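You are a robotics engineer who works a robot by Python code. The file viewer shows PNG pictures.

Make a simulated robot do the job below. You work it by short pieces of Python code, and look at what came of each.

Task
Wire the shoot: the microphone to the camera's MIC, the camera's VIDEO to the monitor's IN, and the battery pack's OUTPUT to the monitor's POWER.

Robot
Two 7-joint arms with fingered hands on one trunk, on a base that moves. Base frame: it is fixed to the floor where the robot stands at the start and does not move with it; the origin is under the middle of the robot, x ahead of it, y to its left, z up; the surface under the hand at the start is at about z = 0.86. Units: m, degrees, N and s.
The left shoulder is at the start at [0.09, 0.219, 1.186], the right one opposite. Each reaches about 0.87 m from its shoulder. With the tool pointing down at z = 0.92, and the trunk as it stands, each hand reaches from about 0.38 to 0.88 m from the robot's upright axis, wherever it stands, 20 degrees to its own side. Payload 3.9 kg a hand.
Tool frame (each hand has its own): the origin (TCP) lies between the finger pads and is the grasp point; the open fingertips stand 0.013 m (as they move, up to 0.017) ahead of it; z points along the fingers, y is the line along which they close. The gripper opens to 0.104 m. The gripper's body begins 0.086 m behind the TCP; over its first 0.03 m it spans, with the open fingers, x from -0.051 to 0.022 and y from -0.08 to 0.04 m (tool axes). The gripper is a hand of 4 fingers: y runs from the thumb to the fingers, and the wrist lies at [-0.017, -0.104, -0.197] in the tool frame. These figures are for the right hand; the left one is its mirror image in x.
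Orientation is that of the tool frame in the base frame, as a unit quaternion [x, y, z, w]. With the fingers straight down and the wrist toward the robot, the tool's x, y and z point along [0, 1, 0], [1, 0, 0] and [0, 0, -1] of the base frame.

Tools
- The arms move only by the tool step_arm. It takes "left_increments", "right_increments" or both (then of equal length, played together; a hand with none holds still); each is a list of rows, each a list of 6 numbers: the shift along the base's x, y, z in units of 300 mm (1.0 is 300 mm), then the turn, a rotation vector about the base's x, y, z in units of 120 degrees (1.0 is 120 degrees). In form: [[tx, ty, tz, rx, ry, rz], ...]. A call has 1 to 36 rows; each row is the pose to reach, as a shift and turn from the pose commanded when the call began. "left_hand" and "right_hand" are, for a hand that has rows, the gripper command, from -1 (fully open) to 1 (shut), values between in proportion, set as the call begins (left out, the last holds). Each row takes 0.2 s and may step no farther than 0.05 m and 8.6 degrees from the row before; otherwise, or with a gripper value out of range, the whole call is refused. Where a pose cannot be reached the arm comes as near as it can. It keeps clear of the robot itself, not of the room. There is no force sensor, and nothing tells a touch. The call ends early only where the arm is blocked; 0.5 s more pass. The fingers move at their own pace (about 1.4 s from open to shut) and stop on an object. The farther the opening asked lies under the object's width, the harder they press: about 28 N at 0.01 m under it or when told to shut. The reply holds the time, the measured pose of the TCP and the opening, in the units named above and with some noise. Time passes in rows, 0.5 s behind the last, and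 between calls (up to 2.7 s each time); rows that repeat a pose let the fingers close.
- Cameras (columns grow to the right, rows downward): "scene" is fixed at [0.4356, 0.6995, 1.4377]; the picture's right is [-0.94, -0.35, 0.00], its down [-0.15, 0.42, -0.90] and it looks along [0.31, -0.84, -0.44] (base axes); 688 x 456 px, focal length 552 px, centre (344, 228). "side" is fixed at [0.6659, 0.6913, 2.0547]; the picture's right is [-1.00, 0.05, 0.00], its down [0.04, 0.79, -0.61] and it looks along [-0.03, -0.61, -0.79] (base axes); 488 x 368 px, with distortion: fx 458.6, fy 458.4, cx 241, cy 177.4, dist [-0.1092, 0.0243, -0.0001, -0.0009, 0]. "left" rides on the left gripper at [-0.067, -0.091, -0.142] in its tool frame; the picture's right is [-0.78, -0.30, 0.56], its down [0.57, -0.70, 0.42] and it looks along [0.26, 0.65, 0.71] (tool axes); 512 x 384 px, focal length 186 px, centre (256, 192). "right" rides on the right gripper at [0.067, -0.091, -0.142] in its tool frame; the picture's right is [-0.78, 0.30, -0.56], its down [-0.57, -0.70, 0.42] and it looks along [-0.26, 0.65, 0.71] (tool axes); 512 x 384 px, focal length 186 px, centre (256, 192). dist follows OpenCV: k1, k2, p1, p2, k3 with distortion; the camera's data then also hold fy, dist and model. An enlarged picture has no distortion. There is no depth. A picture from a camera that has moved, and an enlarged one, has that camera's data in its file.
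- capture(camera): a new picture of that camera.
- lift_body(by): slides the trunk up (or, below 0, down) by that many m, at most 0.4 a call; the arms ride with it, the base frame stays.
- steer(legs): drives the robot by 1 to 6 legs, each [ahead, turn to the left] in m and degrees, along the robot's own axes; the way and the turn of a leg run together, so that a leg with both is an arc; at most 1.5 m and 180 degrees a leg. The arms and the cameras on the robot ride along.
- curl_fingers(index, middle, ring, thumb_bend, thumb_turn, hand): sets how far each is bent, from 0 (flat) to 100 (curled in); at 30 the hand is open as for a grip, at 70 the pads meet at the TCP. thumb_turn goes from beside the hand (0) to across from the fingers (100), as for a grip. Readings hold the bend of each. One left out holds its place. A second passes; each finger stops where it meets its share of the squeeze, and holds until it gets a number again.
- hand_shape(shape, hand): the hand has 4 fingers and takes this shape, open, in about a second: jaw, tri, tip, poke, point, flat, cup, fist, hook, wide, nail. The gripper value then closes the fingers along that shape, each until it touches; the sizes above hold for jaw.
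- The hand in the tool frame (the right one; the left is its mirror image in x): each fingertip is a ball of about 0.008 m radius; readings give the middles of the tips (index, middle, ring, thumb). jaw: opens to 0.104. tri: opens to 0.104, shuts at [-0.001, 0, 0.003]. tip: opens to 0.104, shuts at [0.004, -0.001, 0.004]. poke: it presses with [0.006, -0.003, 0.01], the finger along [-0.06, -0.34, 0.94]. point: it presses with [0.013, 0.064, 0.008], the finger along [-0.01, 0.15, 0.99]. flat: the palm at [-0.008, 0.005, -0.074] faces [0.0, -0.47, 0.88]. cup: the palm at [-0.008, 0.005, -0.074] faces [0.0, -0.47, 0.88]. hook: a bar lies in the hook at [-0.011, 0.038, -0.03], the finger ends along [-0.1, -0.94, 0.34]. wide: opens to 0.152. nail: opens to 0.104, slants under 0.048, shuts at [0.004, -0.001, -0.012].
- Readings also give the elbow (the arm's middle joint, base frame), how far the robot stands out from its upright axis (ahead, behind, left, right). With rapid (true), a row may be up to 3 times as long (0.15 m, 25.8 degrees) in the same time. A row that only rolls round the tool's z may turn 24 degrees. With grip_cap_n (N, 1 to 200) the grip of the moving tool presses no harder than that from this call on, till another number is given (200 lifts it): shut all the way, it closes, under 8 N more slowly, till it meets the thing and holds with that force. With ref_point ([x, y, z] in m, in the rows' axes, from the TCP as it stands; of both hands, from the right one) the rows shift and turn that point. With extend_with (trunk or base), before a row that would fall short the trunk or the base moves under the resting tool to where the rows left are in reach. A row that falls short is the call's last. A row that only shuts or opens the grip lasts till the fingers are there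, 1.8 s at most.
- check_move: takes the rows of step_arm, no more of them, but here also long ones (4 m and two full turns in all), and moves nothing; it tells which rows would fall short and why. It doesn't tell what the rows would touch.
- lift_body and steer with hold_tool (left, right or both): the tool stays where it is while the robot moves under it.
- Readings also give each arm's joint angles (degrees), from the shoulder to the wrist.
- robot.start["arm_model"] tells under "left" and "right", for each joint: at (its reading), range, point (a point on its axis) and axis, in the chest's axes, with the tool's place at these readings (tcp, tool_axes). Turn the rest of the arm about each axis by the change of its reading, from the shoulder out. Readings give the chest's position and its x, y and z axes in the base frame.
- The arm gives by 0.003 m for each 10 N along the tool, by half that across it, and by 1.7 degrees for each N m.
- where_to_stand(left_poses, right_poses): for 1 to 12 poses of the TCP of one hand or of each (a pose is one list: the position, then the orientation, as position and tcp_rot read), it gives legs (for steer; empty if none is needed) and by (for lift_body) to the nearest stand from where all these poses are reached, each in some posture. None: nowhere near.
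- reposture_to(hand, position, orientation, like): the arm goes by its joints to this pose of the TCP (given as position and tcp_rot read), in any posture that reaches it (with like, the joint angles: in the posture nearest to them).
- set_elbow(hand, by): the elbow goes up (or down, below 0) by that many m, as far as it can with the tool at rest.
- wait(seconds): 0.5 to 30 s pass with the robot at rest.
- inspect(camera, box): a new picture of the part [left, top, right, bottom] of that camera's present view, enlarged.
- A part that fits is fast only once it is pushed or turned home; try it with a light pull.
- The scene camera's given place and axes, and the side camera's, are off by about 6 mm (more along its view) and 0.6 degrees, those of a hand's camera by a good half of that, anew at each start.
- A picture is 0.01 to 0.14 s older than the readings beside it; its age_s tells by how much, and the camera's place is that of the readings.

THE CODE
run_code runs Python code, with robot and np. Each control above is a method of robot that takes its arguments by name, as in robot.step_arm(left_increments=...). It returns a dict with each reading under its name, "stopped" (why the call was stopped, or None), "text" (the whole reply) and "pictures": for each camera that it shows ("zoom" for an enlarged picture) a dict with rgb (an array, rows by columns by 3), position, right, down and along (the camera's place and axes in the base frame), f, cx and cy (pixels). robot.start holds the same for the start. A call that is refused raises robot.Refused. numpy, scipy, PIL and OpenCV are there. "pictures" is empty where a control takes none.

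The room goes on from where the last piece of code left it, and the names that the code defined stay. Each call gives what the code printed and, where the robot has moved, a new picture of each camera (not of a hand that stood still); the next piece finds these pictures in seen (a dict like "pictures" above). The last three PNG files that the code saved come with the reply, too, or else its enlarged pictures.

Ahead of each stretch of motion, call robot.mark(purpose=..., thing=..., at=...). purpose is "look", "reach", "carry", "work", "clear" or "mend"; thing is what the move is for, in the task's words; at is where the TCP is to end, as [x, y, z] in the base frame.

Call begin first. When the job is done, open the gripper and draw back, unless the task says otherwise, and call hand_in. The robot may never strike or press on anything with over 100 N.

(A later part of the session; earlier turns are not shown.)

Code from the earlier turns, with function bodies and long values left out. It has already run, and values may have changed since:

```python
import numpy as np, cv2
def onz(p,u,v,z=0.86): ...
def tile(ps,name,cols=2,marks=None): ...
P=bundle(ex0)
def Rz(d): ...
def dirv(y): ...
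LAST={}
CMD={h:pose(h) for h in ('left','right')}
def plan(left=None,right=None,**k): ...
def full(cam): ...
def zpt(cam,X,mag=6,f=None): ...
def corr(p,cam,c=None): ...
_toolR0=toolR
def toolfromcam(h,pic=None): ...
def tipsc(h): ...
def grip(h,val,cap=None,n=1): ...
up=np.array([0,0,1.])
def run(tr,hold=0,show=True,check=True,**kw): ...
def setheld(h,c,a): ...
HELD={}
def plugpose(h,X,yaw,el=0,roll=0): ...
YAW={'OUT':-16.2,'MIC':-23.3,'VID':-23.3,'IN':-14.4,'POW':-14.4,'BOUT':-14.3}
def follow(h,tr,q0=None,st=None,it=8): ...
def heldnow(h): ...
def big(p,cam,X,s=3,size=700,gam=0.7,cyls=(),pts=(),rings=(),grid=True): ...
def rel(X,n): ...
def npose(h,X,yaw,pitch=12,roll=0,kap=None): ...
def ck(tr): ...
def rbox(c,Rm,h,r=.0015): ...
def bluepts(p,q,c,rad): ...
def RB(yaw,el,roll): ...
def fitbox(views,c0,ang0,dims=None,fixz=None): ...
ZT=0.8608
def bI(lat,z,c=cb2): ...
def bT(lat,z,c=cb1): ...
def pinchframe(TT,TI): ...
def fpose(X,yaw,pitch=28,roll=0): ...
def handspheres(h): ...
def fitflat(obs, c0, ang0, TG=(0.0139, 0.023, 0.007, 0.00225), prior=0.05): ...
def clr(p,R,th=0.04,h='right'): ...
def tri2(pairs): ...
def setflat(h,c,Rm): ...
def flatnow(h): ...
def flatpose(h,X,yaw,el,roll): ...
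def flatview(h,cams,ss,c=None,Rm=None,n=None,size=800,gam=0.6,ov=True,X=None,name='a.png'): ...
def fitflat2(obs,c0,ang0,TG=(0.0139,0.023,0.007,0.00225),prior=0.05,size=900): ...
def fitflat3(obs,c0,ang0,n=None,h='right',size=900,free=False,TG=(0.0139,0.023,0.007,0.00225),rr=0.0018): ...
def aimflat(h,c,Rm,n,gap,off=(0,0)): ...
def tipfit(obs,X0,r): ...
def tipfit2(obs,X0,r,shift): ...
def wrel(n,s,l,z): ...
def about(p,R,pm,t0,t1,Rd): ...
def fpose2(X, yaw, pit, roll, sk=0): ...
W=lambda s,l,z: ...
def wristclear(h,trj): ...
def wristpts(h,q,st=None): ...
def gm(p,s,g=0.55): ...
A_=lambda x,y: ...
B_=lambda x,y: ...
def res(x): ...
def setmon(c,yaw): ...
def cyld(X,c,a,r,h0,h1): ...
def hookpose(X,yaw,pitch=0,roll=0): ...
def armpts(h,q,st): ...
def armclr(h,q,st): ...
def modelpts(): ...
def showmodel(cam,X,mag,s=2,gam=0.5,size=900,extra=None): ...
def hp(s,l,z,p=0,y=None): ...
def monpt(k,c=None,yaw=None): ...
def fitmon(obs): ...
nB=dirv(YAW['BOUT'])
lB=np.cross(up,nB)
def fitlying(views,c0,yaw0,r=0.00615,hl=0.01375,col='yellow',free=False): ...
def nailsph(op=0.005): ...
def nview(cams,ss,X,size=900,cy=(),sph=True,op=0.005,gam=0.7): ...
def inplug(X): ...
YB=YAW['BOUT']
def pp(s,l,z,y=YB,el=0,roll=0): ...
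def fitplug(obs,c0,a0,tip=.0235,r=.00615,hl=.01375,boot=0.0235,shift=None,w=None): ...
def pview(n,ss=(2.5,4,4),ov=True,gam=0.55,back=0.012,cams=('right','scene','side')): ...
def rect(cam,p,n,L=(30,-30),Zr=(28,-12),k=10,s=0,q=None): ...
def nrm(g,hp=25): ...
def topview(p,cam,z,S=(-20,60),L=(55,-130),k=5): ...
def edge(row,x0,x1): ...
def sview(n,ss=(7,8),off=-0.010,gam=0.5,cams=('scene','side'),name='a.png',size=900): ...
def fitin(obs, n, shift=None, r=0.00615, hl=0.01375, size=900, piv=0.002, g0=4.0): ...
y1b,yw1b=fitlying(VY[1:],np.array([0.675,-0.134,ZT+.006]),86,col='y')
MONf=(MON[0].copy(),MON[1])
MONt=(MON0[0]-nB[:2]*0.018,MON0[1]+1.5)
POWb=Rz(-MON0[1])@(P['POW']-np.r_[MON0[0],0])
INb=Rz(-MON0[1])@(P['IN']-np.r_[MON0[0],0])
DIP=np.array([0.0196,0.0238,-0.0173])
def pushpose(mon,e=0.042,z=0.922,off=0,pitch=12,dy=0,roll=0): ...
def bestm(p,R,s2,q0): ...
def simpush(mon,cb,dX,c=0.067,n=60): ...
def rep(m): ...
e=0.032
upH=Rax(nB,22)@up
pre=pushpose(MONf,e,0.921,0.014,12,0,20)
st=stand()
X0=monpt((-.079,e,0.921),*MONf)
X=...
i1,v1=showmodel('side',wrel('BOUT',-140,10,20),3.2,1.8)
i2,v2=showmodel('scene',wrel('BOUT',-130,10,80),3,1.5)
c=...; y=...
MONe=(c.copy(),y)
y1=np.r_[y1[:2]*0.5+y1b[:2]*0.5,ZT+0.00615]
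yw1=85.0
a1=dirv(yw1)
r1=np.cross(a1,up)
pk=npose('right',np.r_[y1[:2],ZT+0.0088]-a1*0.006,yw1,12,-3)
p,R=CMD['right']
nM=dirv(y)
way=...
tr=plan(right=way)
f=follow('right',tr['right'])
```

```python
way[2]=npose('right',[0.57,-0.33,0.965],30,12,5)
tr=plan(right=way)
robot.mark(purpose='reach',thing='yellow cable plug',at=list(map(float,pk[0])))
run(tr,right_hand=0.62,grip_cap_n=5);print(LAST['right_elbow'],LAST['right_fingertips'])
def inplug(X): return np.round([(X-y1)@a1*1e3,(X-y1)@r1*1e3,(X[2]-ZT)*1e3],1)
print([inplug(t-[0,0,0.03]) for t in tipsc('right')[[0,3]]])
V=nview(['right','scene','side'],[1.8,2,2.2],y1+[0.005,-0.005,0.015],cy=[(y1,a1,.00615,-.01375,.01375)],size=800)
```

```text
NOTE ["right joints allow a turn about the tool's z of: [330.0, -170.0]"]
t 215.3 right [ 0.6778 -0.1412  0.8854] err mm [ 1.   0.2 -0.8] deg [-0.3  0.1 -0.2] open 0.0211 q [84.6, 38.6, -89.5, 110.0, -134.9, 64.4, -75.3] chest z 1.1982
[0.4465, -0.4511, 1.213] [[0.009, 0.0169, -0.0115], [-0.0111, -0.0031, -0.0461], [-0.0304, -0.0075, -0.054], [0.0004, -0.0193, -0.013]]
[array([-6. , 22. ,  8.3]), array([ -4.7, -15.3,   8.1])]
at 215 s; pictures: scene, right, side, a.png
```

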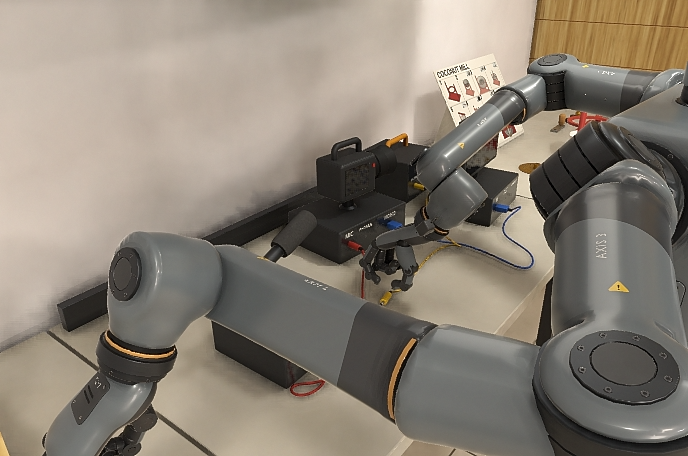

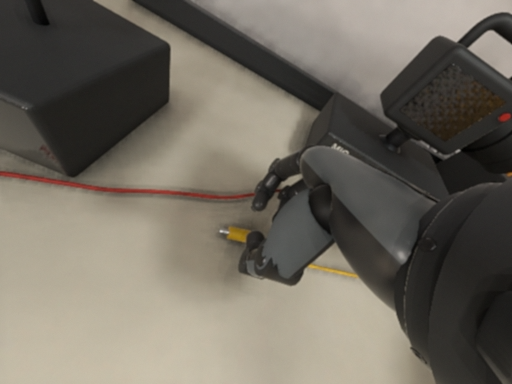

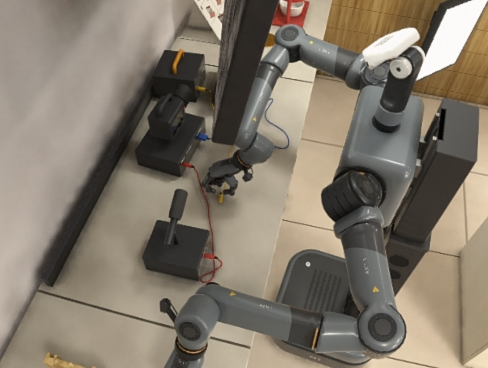

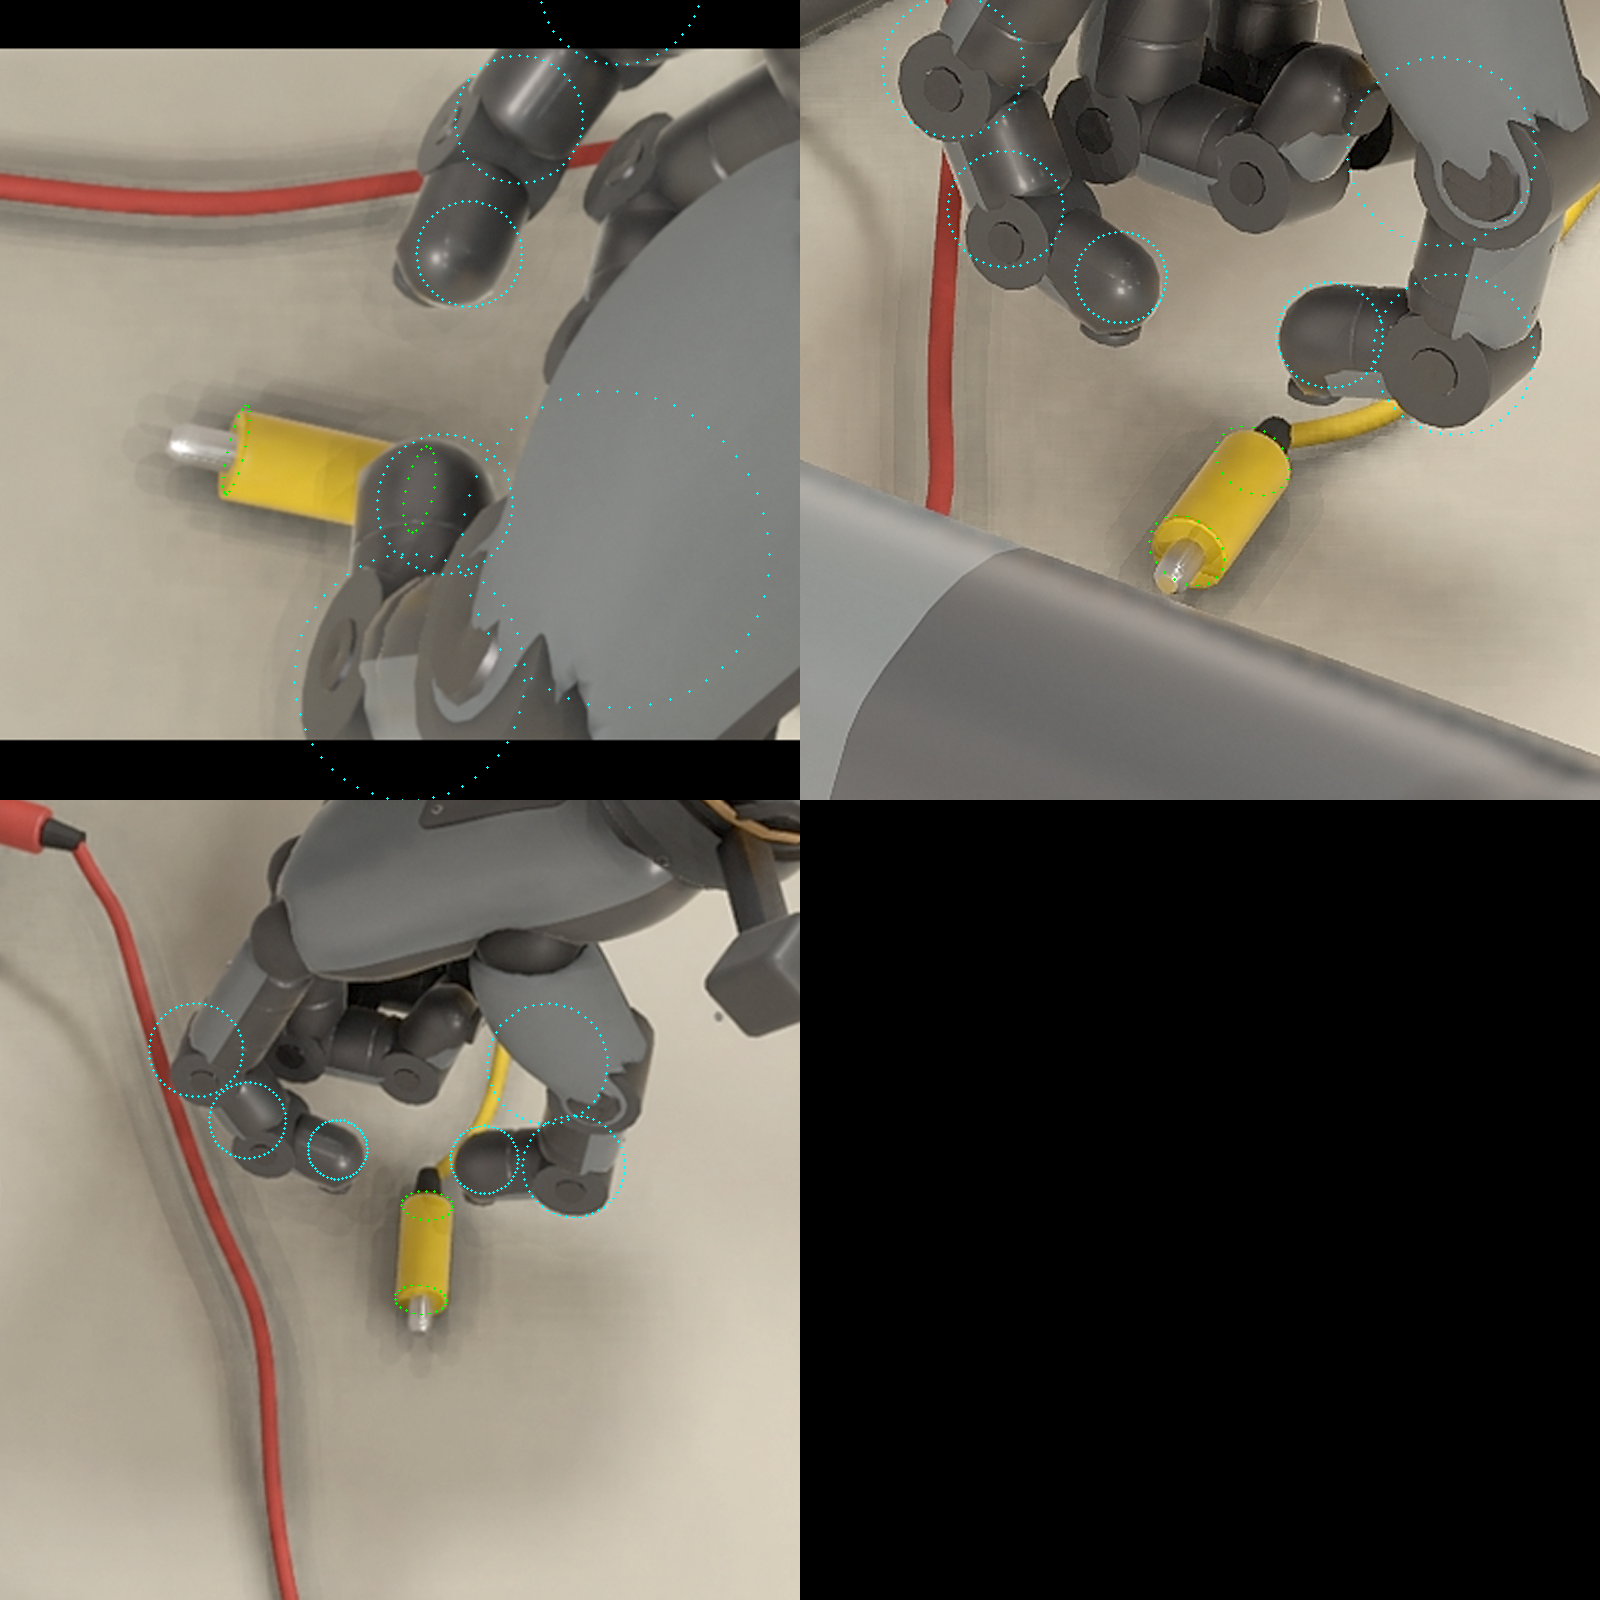

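```python
POWold=P['POW'].copy();P['POW']=monpt(POWb,*MONe);YAW['POW']=MONe[1];P['IN']=monpt(INb,*MONe);YAW['IN']=MONe[1]
ims=[];VP={}
for cam,s in (('scene',6),('side',6)):
    full(cam);p=zpt(cam,P['POW'],6);im,f=big(p,cam,P['POW'],s,900,gam=0.55,rings=[(P['POW'],dirv(YAW['POW']),.0055)]);ims.append(im);VP[cam]=(cam,p,f)
tile(ims,'b.png',2)
i1,v1=showmodel('side',wrel('POW',30,60,0),6,2);i2,v2=showmodel('scene',wrel('POW',70,60,60),4,1.5)
tile([i1,i2],'c.png')
pk=npose('right',np.r_[y1[:2],ZT+0.009]-a1*0.006-r1*0.002,yw1,12,-3)
run(plan(right=[(pk[0]+[0,0,0.012],pk[1],0.012),(*pk,0.006)]))
print([inplug(t) for t in tipsc('right')[[0,3]]])
grip('right',1,5)
robot.mark(purpose='carry',thing='yellow cable plug',at=list(map(float,wrel('POW',-20,0,0))))
run(plan(right=[(pk[0]+[0,0,0.024],pk[1],0.008)],ease=False))
print(LAST['right_fingertips'],LAST['right_opening'])
c0=y1+[0,0,0.024]
V=nview(['right','scene','side'],[2.2,2.5,3],c0,cy=[(c0,a1,.00615,-.01375,.01375)],size=800,sph=False)
```

```text
NOTE ["right joints allow a turn about the tool's z of: [330.0, -170.0]"]
t 216.8 right [ 0.6757 -0.1414  0.856 ] err mm [ 0.9 -0.2 -0.4] deg [-0.1  0.2 -0.2] open 0.0211 q [82.0, 36.7, -91.4, 108.4, -139.0, 63.3, -73.3] chest z 1.1982
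[array([-7.1, 21.4,  9. ]), array([ -5.8, -15.8,   8.8])]
NOTE ["right joints allow a turn about the tool's z of: [330.0, -170.0]"]
t 217.9 right [ 0.6758 -0.1414  0.8559] err mm [ 1.  -0.2 -0.5] deg [-0.1  0.2 -0.2] open 0.0094 q [82.1, 36.7, -91.5, 108.4, -139.0, 63.3, -73.3] chest z 1.1982
[[0.0079, 0.0092, -0.0128], [-0.0114, -0.0031, -0.0475], [-0.0305, -0.0071, -0.0568], [0.0018, -0.015, -0.0139]] [75.0, 94.0, 96.0, 50.0, 100.0]
NOTE ["right joints allow a turn about the tool's z of: [330.0, -170.0]"]
t 219.2 right [ 0.6766 -0.1412  0.8808] err mm [1.8 0.  0.4] deg [-0.1  0.2 -0.2] open 0.0066 q [84.1, 38.5, -89.9, 110.2, -135.9, 64.3, -74.6] chest z 1.1982
[[0.0082, 0.008, -0.0125], [-0.0109, -0.003, -0.0562], [-0.0303, -0.0066, -0.0629], [-0.0003, -0.0148, -0.0118]] 0.0066
at 219 s; pictures: scene, right, side, b.png, c.png, a.png
```

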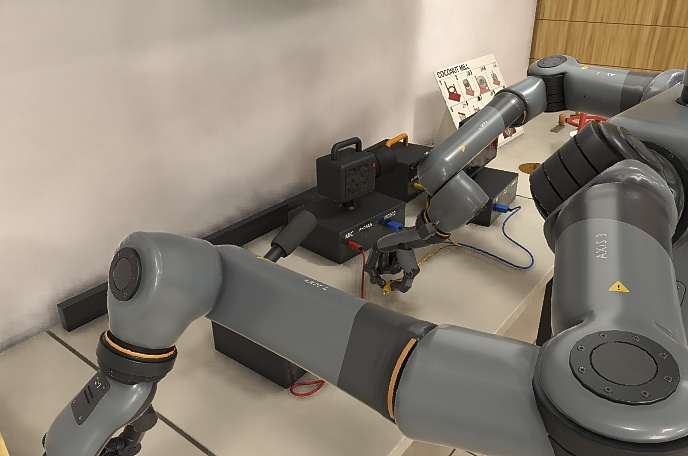

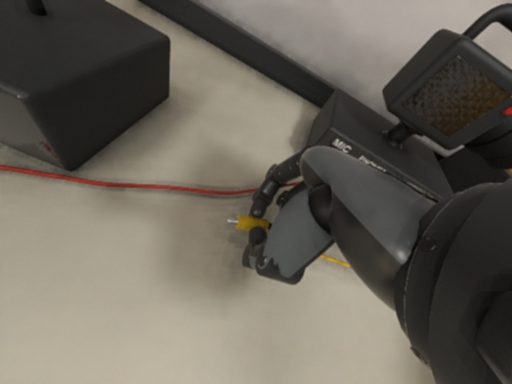

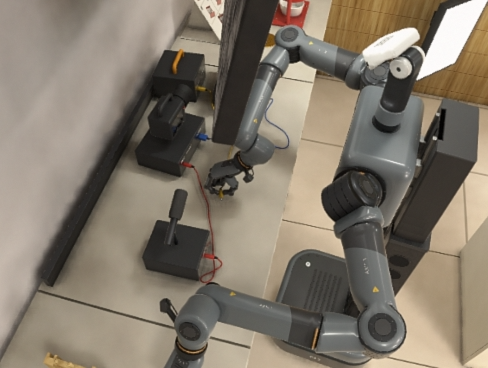

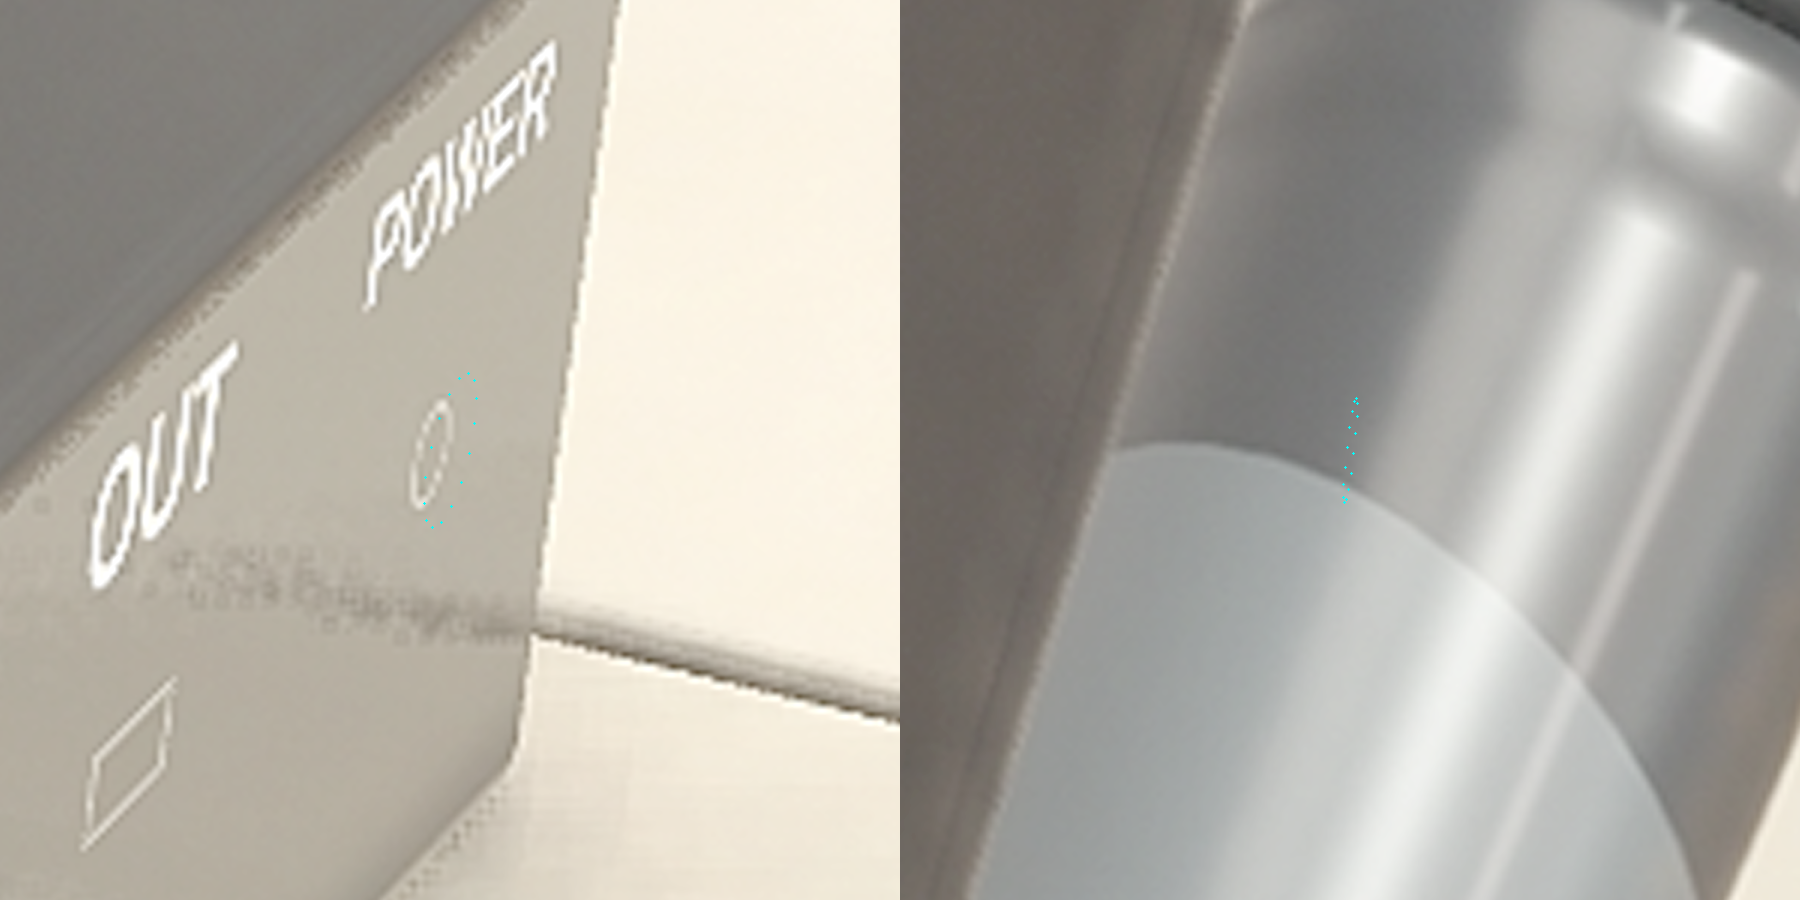

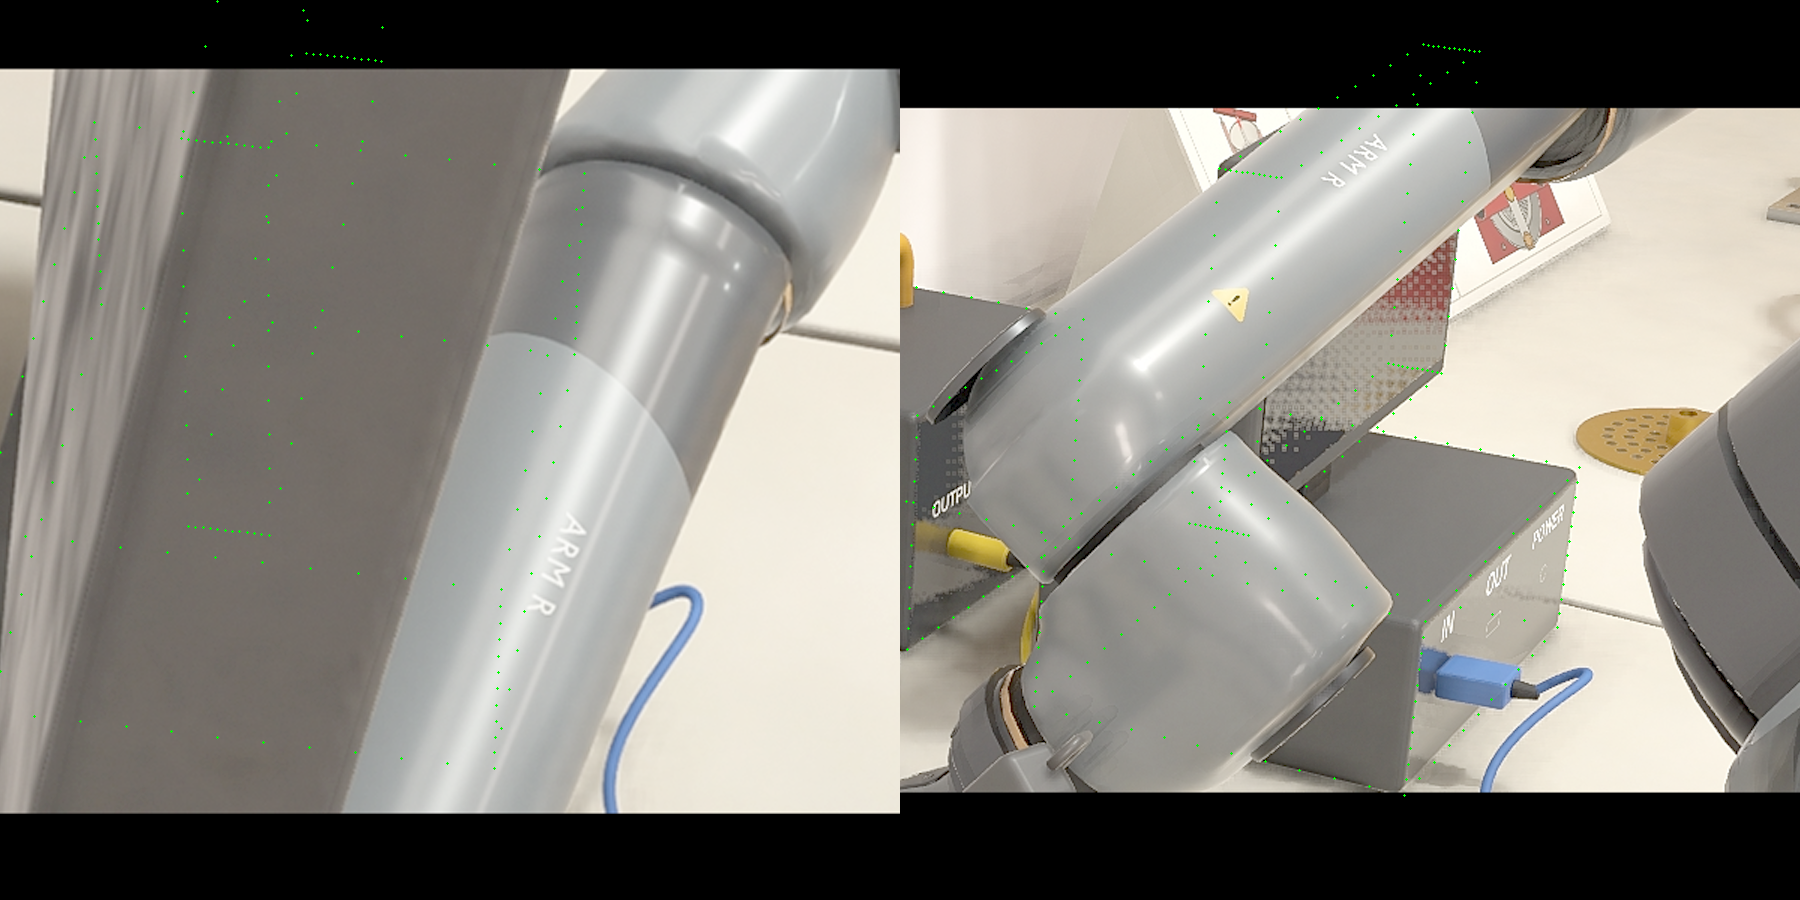

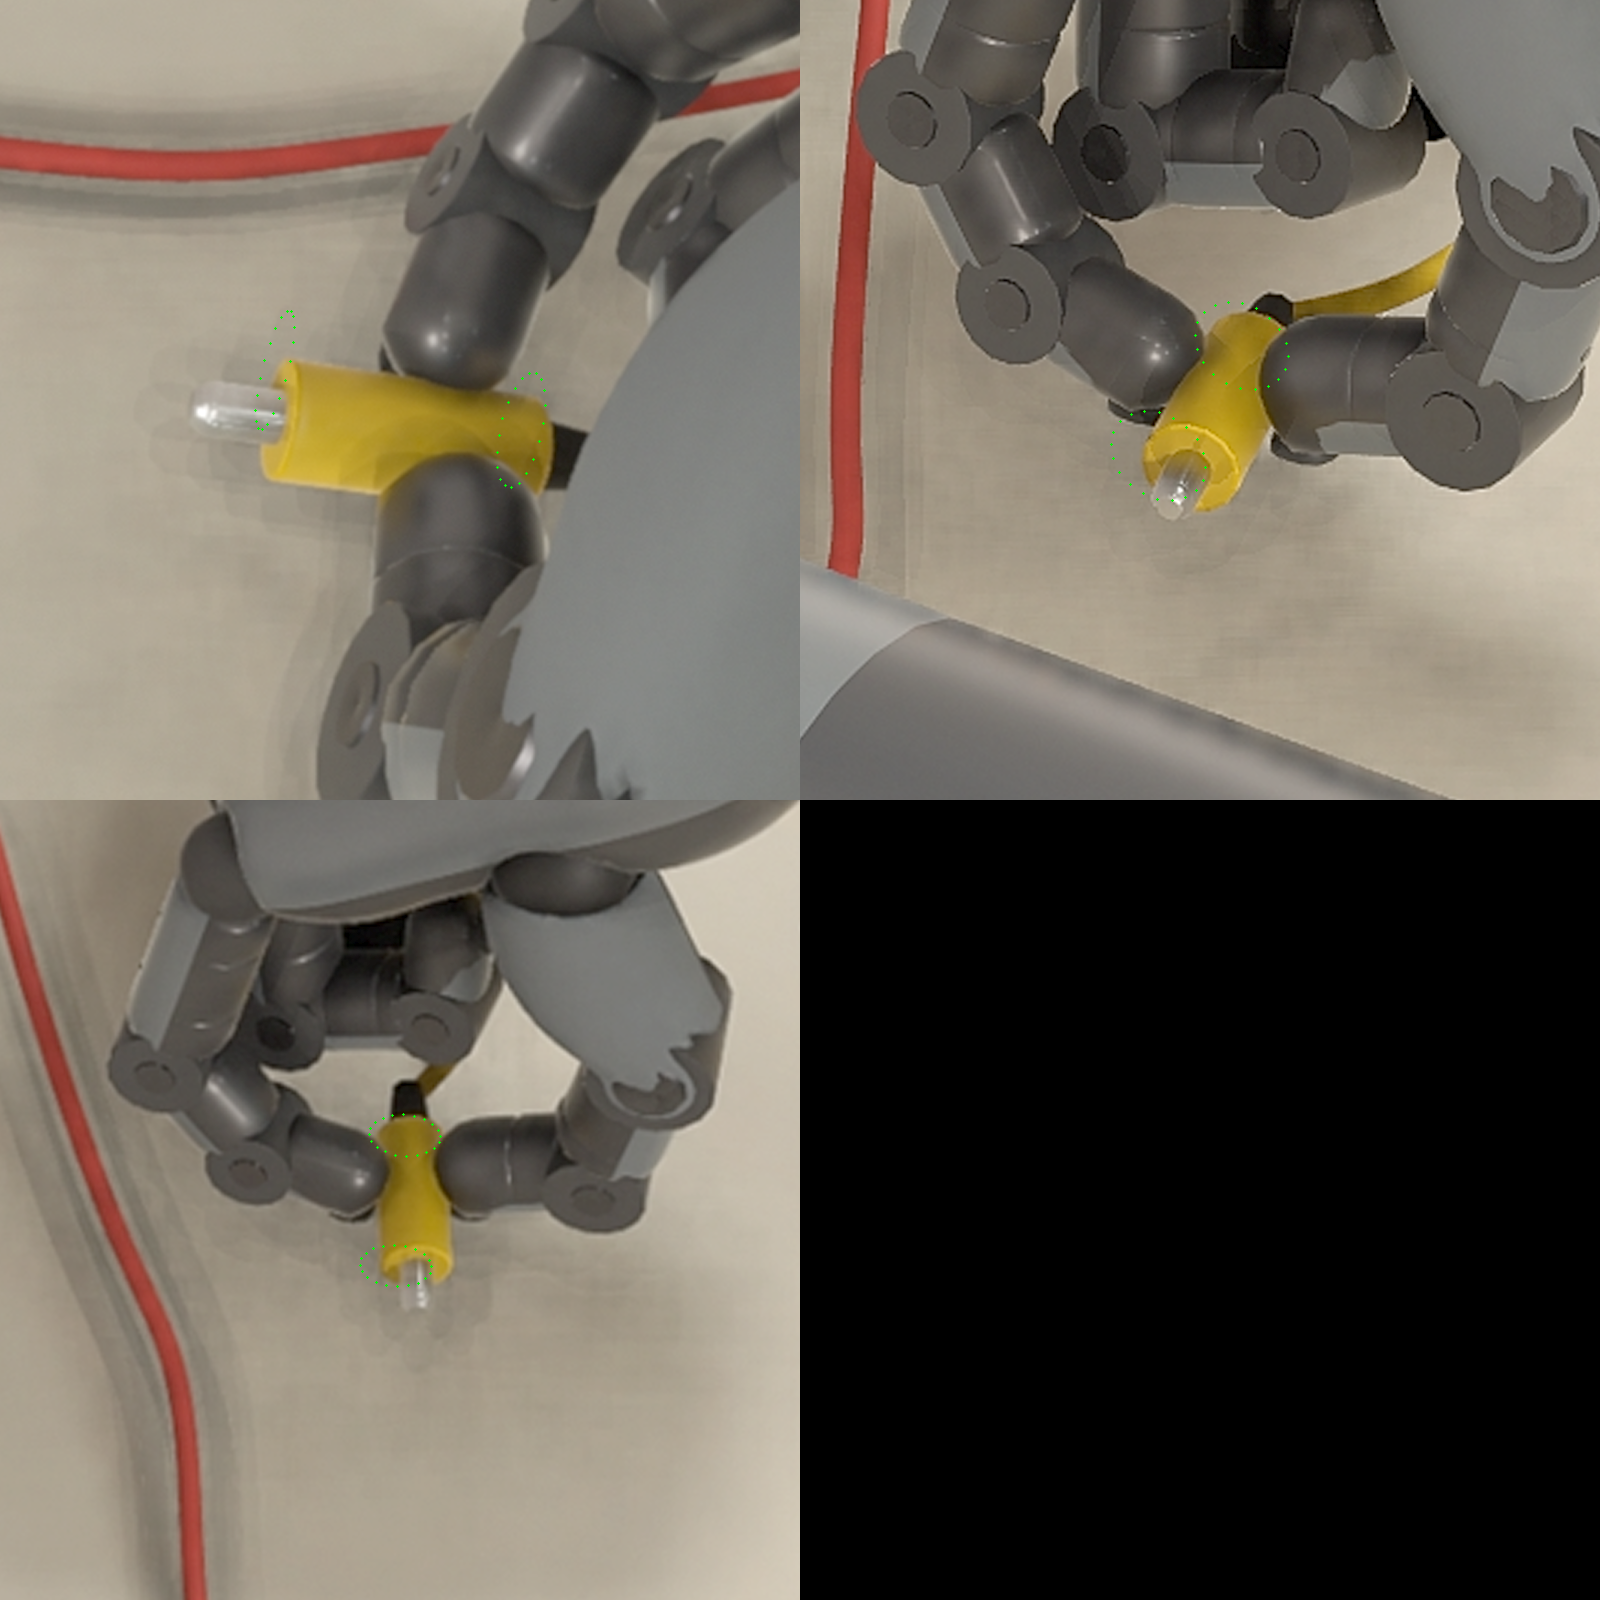

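```python
(_,pr,fr),(_,ps_,fs),(_,pd,fd)=V
c,a=fitplug([('right',pr,fr,{'tip':(191,407),'face':(281,419),'edge':[(310,363),(370,372),(520,399),(290,482),(360,492),(552,445)]}),('scene',ps_,fs,{'tip':(1169,507),'face':(1191,467),'edge':[(1160,418),(1215,335),(1255,450),(1270,316)]}),('side',pd,fd,{'tip':(418,1303),'face':(416,1265),'edge':[(381,1230),(450,1230),(379,1135),(441,1135)],'boot':(407,1088)})],c0,a1,tip=0.023)
setheld('right',c,a);print(HELD['right'])
_,p_s,f_s=VP['scene'];qs=corr(p_s,'scene')
Xp=onz(qs,*f_s(431,455),z=POWold[2]);Xo=onz(qs,*f_s(128,764),z=POWold[2]);d=Xo-Xp
print(Xp,P['POW'],np.linalg.norm(d),np.degrees(np.arctan2(d[1],d[0]))-90)
P['POW']=Xp;YAW['POW']=-12.3;YP=YAW['POW'];nP=dirv(YP);lP=np.cross(up,nP)
def pq(s,l,z,y=None,el=0,roll=0): return plugpose('right',wrel('POW',s,l,z),YP if y is None else y,el,roll)
way=[plugpose('right',[0.645,-0.20,0.94],72),plugpose('right',[0.53,-0.37,0.975],35,roll=4),pq(-68,150,72,YP+18,roll=8),(*pq(-58,45,36,YP+4,roll=12),0.028),(*pq(-48,0,4,roll=14),0.018)]
tr=plan(right=way,vmax=0.036);f=follow('right',tr['right'])
for (p_,R_),x in zip(tr['right'],f):
    X=p_+R_@HELD['right'][0];print(rel(X,'POW'),round(x[2]),x[0].round(0),armclr('right',x[0],st),{k:v[0] for k,v in clr(p_,R_,0.035).items()})
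print(ck(tr))
for X in (wrel('POW',-48,0,4),):
    Lc=np.linalg.norm(wrel('BOUT',-37,0,0)-monpt((.083,.101,.89)))+0.166+np.linalg.norm(monpt((-.083,.101,.89))-(X-nP*0.0235));print('lead needed',Lc)
```

```text
[ 0.6737 -0.1352  0.8883] yaw 90.5 el 1.0 res mm [ 0.9 -0.7  0.4 -0.3 -0.5 -0.4 -0.6  0.3  0.4 -0.1  0.4  0.2  0.2  0.3
  0.3 -0.5 -0.7  0.5  0.5  1.   0.3 -0.3  0.4  0.4 -0.1 -0.3 -0.5 -1.
 -0.1 -0.1 -0.1]
(array([ 0.0066, -0.0041, -0.005 ]), array([ 0.9156, -0.358 ,  0.183 ]))
[ 0.5009 -0.663   0.8991] [ 0.4998 -0.6644  0.8991] 0.06458126536077542 -12.602224147772063
[ 53.8 539.9   0.2] 31 [  86.   41.  -90.  112. -133.   66.  -72.] ('screen', 0.154, array([ 0.44, -0.46,  1.23])) {}
[ 49.1 513.2  23.8] 29 [  89.   45.  -90.  115. -128.   71.  -68.] ('screen', 0.168, array([ 0.43, -0.47,  1.25])) {}
[ 42.6 485.1  40.1] 26 [  92.   49.  -90.  118. -123.   74.  -65.] ('screen', 0.178, array([ 0.41, -0.48,  1.26])) {}
[ 33.2 455.2  49.8] 23 [  93.   54.  -91.  121. -120.   76.  -61.] ('screen', 0.184, array([ 0.4 , -0.49,  1.28])) {}
[ 20.5 423.7  58.4] 19 [  95.   59.  -92.  125. -118.   78.  -57.] ('screen', 0.188, array([ 0.37, -0.5 ,  1.29])) {}
[  6.  391.2  65.7] 15 [  96.   66.  -94.  129. -116.   79.  -54.] ('screen', 0.19, array([ 0.35, -0.51,  1.3 ])) {}
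[ -9.  357.8  71.2] 12 [  97.   72.  -96.  132. -114.   80.  -52.] ('screen', 0.189, array([ 0.31, -0.53,  1.31])) {}
[-23.  324.   74.7] 9 [  98.   79.  -97.  135. -113.   81.  -51.] ('screen', 0.184, array([ 0.28, -0.53,  1.31])) {}
[-34.7 290.1  75.9] 8 [  98.   86.  -99.  136. -112.   81.  -51.] ('screen', 0.169, array([ 0.25, -0.54,  1.31])) {}
[-46.1 254.5  75.6] 8 [  97.   93. -100.  136. -111.   81.  -51.] ('screen', 0.153, array([ 0.21, -0.54,  1.31])) {}
[-57.3 217.6  74.8] 8 [  95.  100. -101.  136. -110.   81.  -51.] ('screen', 0.142, array([ 0.17, -0.54,  1.3 ])) {}
[-65.6 181.7  73.6] 10 [  93.  105. -100.  134. -109.   81.  -52.] ('screen', 0.137, array([ 0.15, -0.53,  1.3 ])) {}
[-68.  149.4  72. ] 14 [  91.  108. -100.  130. -108.   81.  -52.] ('screen', 0.135, array([ 0.14, -0.53,  1.3 ])) {}
[-66.5 119.6  67. ] 18 [  88.  109.  -99.  126. -107.   79.  -54.] ('screen', 0.133, array([ 0.13, -0.53,  1.3 ])) {}
[-64.3  90.8  57.4] 23 [  85.  110.  -99.  121. -106.   77.  -56.] ('screen', 0.127, array([ 0.12, -0.53,  1.3 ])) {}
[-61.4  64.9  46. ] 28 [  82.  109.  -99.  116. -104.   75.  -57.] ('screen', 0.12, array([ 0.13, -0.53,  1.29])) {}
[-57.7  43.7  35.3] 33 [  80.  107.  -98.  111. -102.   73.  -57.] ('screen', 0.112, array([ 0.13, -0.53,  1.29])) {}
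[-54.   26.6  25.4] 37 [  77.  106.  -98.  107. -101.   71.  -59.] ('screen', 0.106, array([ 0.14, -0.53,  1.29])) {}
[-50.8  12.   15.1] 41 [  75.  105.  -97.  103. -100.   69.  -60.] ('screen', 0.101, array([ 0.15, -0.54,  1.28])) {'screen': (0.034, 0)}
[-48.9   3.5   7.8] 43 [ 73. 104. -97. 101. -99.  68. -61.] ('screen', 0.098, array([ 0.15, -0.54,  1.28])) {'monbox': (0.035, 6), 'screen': (0.032, 0)}
[-48.  -0.   4.] 44 [ 72. 103. -96. 100. -99.  68. -61.] ('screen', 0.096, array([ 0.15, -0.54,  1.28])) {'monbox': (0.034, 6), 'screen': (0.031, 0), 'table': (0.034, 3)}
['every row is in reach']
lead needed 0.4116600361809378
at 219 s; pictures: scene, side
```

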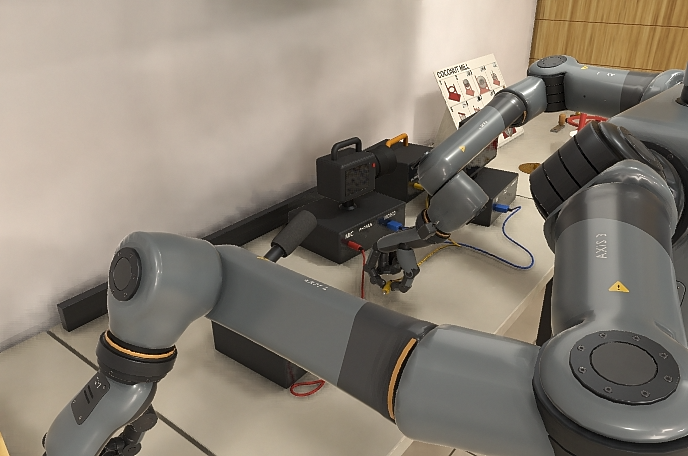

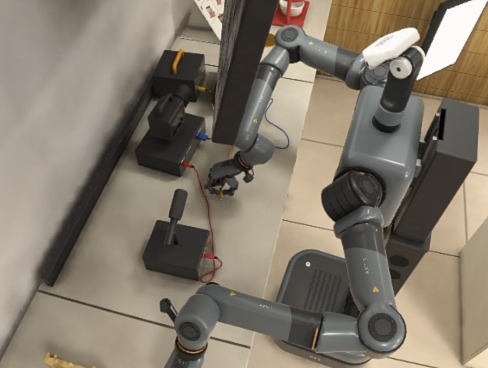

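```python
YAW['POW']=YP=-12.4;nP=dirv(YP);lP=np.cross(up,nP)
way=[plugpose('right',[0.648,-0.20,0.94],70),plugpose('right',[0.545,-0.37,0.972],28,roll=4),pq(-64,150,70,YP+14,roll=8),(*pq(-52,45,36,YP+4,roll=13),0.028),(*pq(-36,0,0,roll=17),0.018)]
tr=plan(right=way,vmax=0.036);f=follow('right',tr['right'])
print([(round(x[2]),min([v[0][0] for v in clr(p_,R_,0.2).values()])) for (p_,R_),x in zip(tr['right'],f)])
print(clr(*pq(-12,0,0,roll=17),0.03))
run(tr);print(LAST['right_elbow'],LAST['right_fingertips'])
c0,a0=heldnow('right');print(rel(c0+a0*.023,'POW'))
V=pview('POW',ss=(2.5,5,6),back=0.014)
```

```text
[(31, 0.036), (30, 0.057), (28, 0.074), (25, 0.083), (23, 0.092), (19, 0.098), (17, 0.104), (14, 0.107), (13, 0.093), (12, 0.078), (11, 0.061), (11, 0.059), (13, 0.067), (17, 0.066), (21, 0.057), (26, 0.049), (31, 0.041), (36, 0.035), (40, 0.03), (44, 0.025), (45, 0.021), (46, 0.019)]
{'monbox': [(-0.002, 6), (0.008, 7), (0.009, 5)], 'screen': [(-0.005, 0), (0.025, 1), (0.049, 20)], 'table': [(0.028, 3), (0.033, 4), (0.04, 2)]}
NOTE ["right joints allow a turn about the tool's z of: [260.0, -60.0]"]
t 224.1 right [ 0.46   -0.6538  0.8926] err mm [ 0.6 -0.4 -0.1] deg [ 0.4  0.  -0.1] open 0.0067 q [66.1, 100.8, -89.5, 95.4, -95.1, 68.0, -64.1] chest z 1.1984
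[0.1605, -0.5411, 1.2695] [[0.0082, 0.008, -0.0125], [-0.0109, -0.003, -0.0562], [-0.0303, -0.0066, -0.0629], [-0.0003, -0.0148, -0.0118]]
[-11.2  -1.3   0.6]
at 224 s; pictures: scene, right, side, a.png
```

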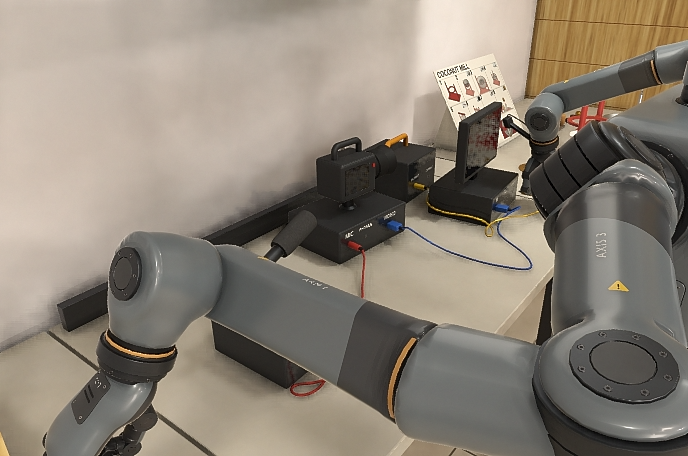

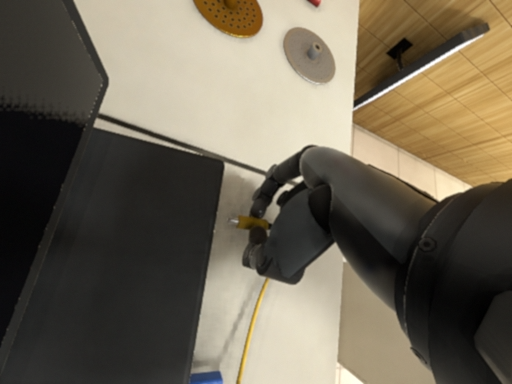

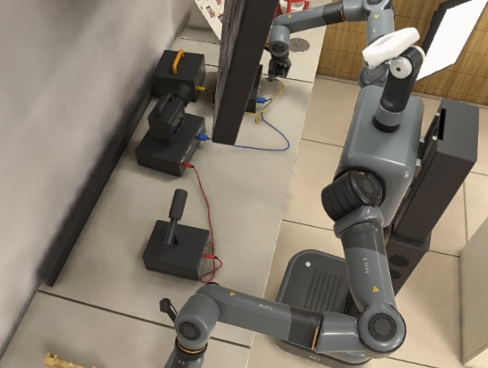

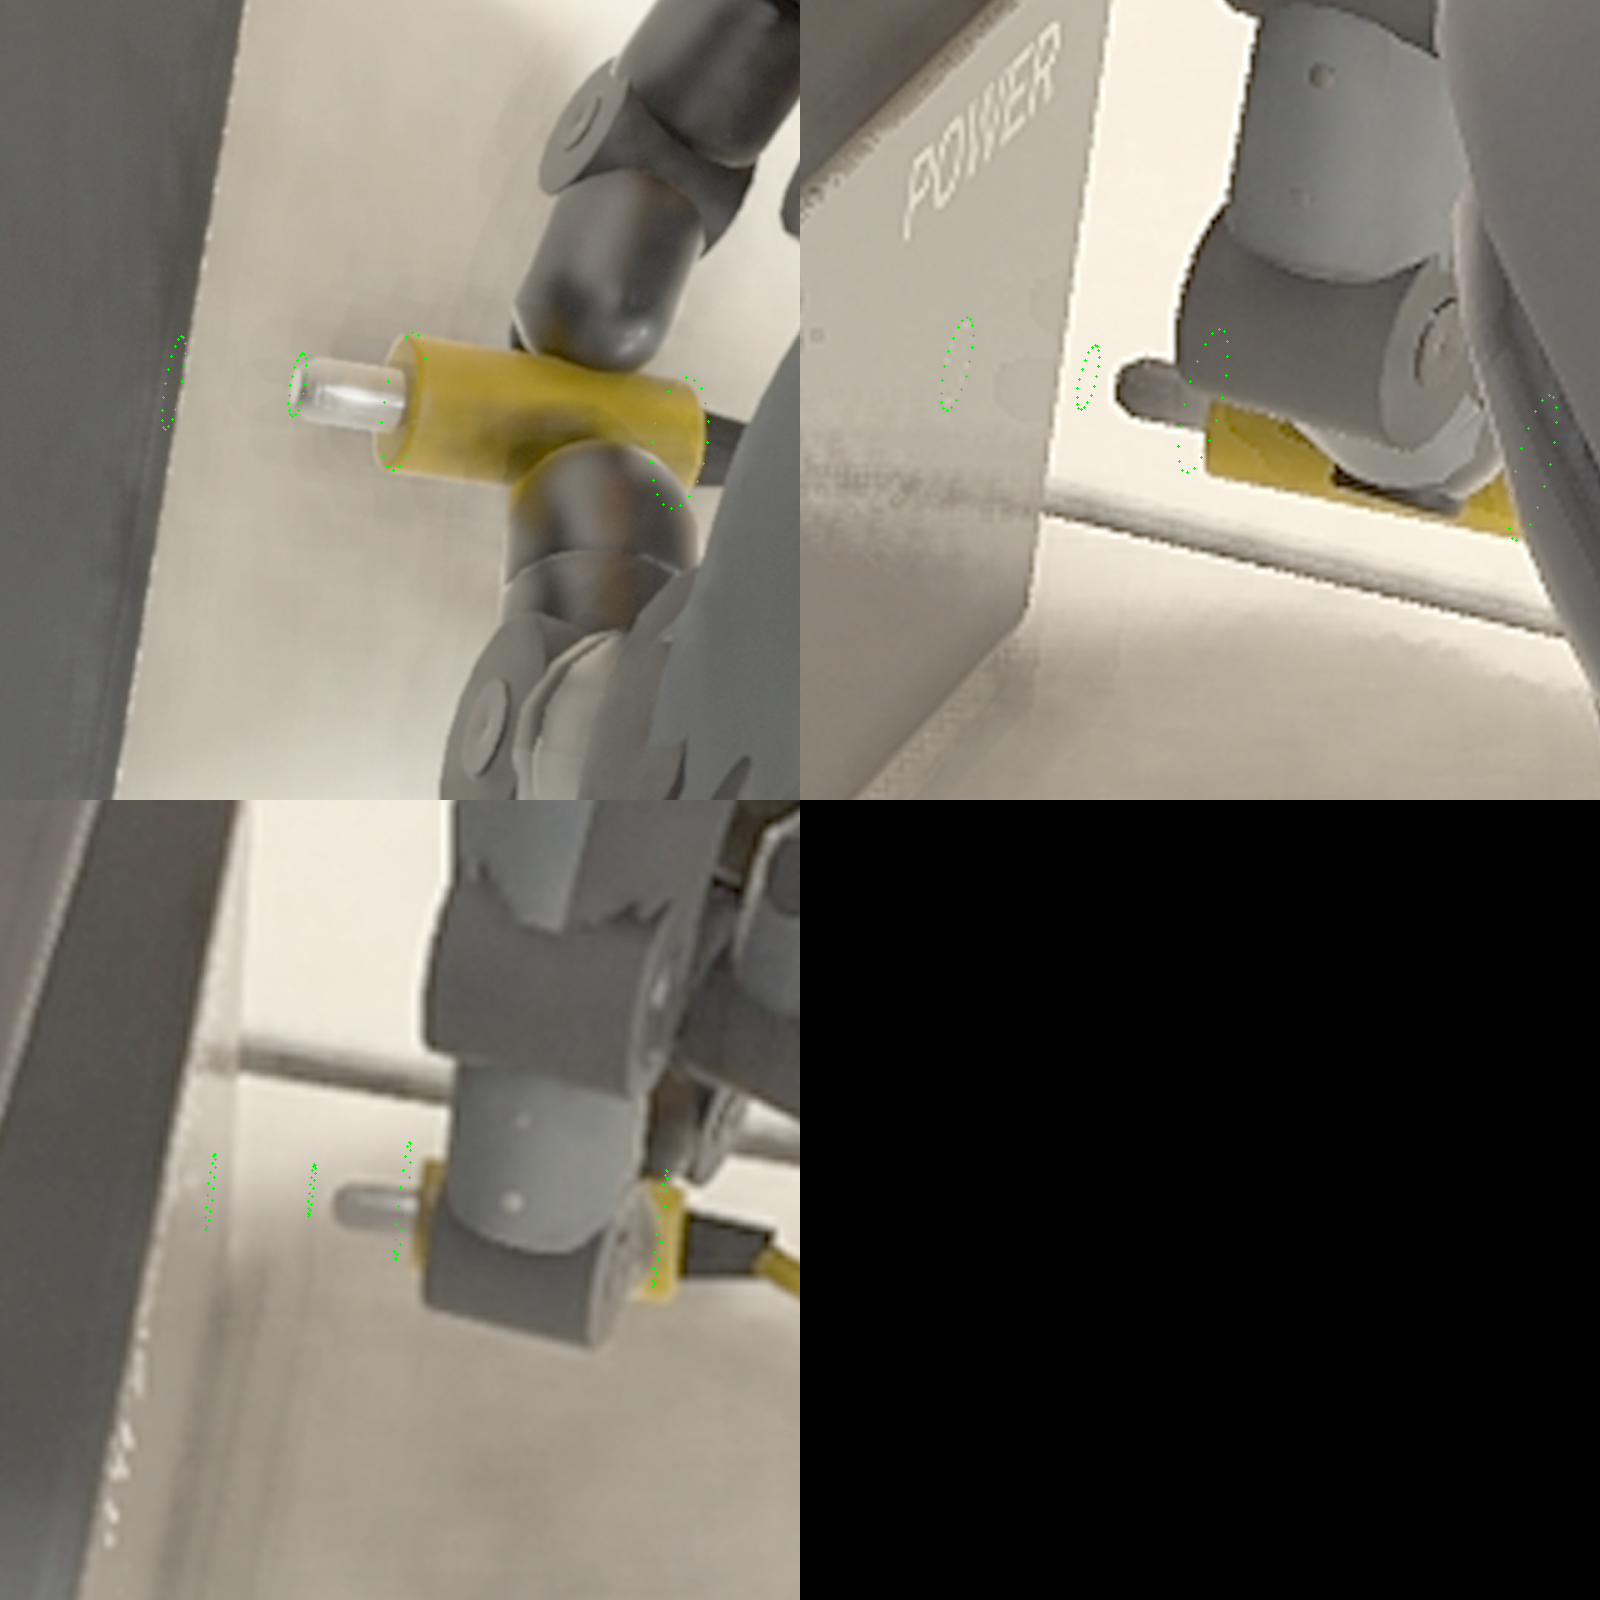

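```python
full('scene');full('side')
p_,R_=toolfromcam('right');Xc=p_+R_@np.array([0.070,-0.099,-0.151]);print(rel(Xc,'POW'))
pa=zpt('scene',wrel('POW',60,170,-15),4);pb=zpt('side',wrel('POW',0,130,-15),6)
i3,v3=showmodel('scene',Xc+nP*0.02,6,2,extra=np.array([Xc]),gam=0.6,size=900)
i4,v4=showmodel('side',Xc+nP*0.0,6,2.5,extra=np.array([Xc]),gam=0.6,size=900)
tile([gm(pa,1.4,0.7),gm(pb,1.8,0.7),i3,i4],'a.png')
```

```text
[ 31.3  13.6 173.4]
at 224 s; pictures: a.png
```

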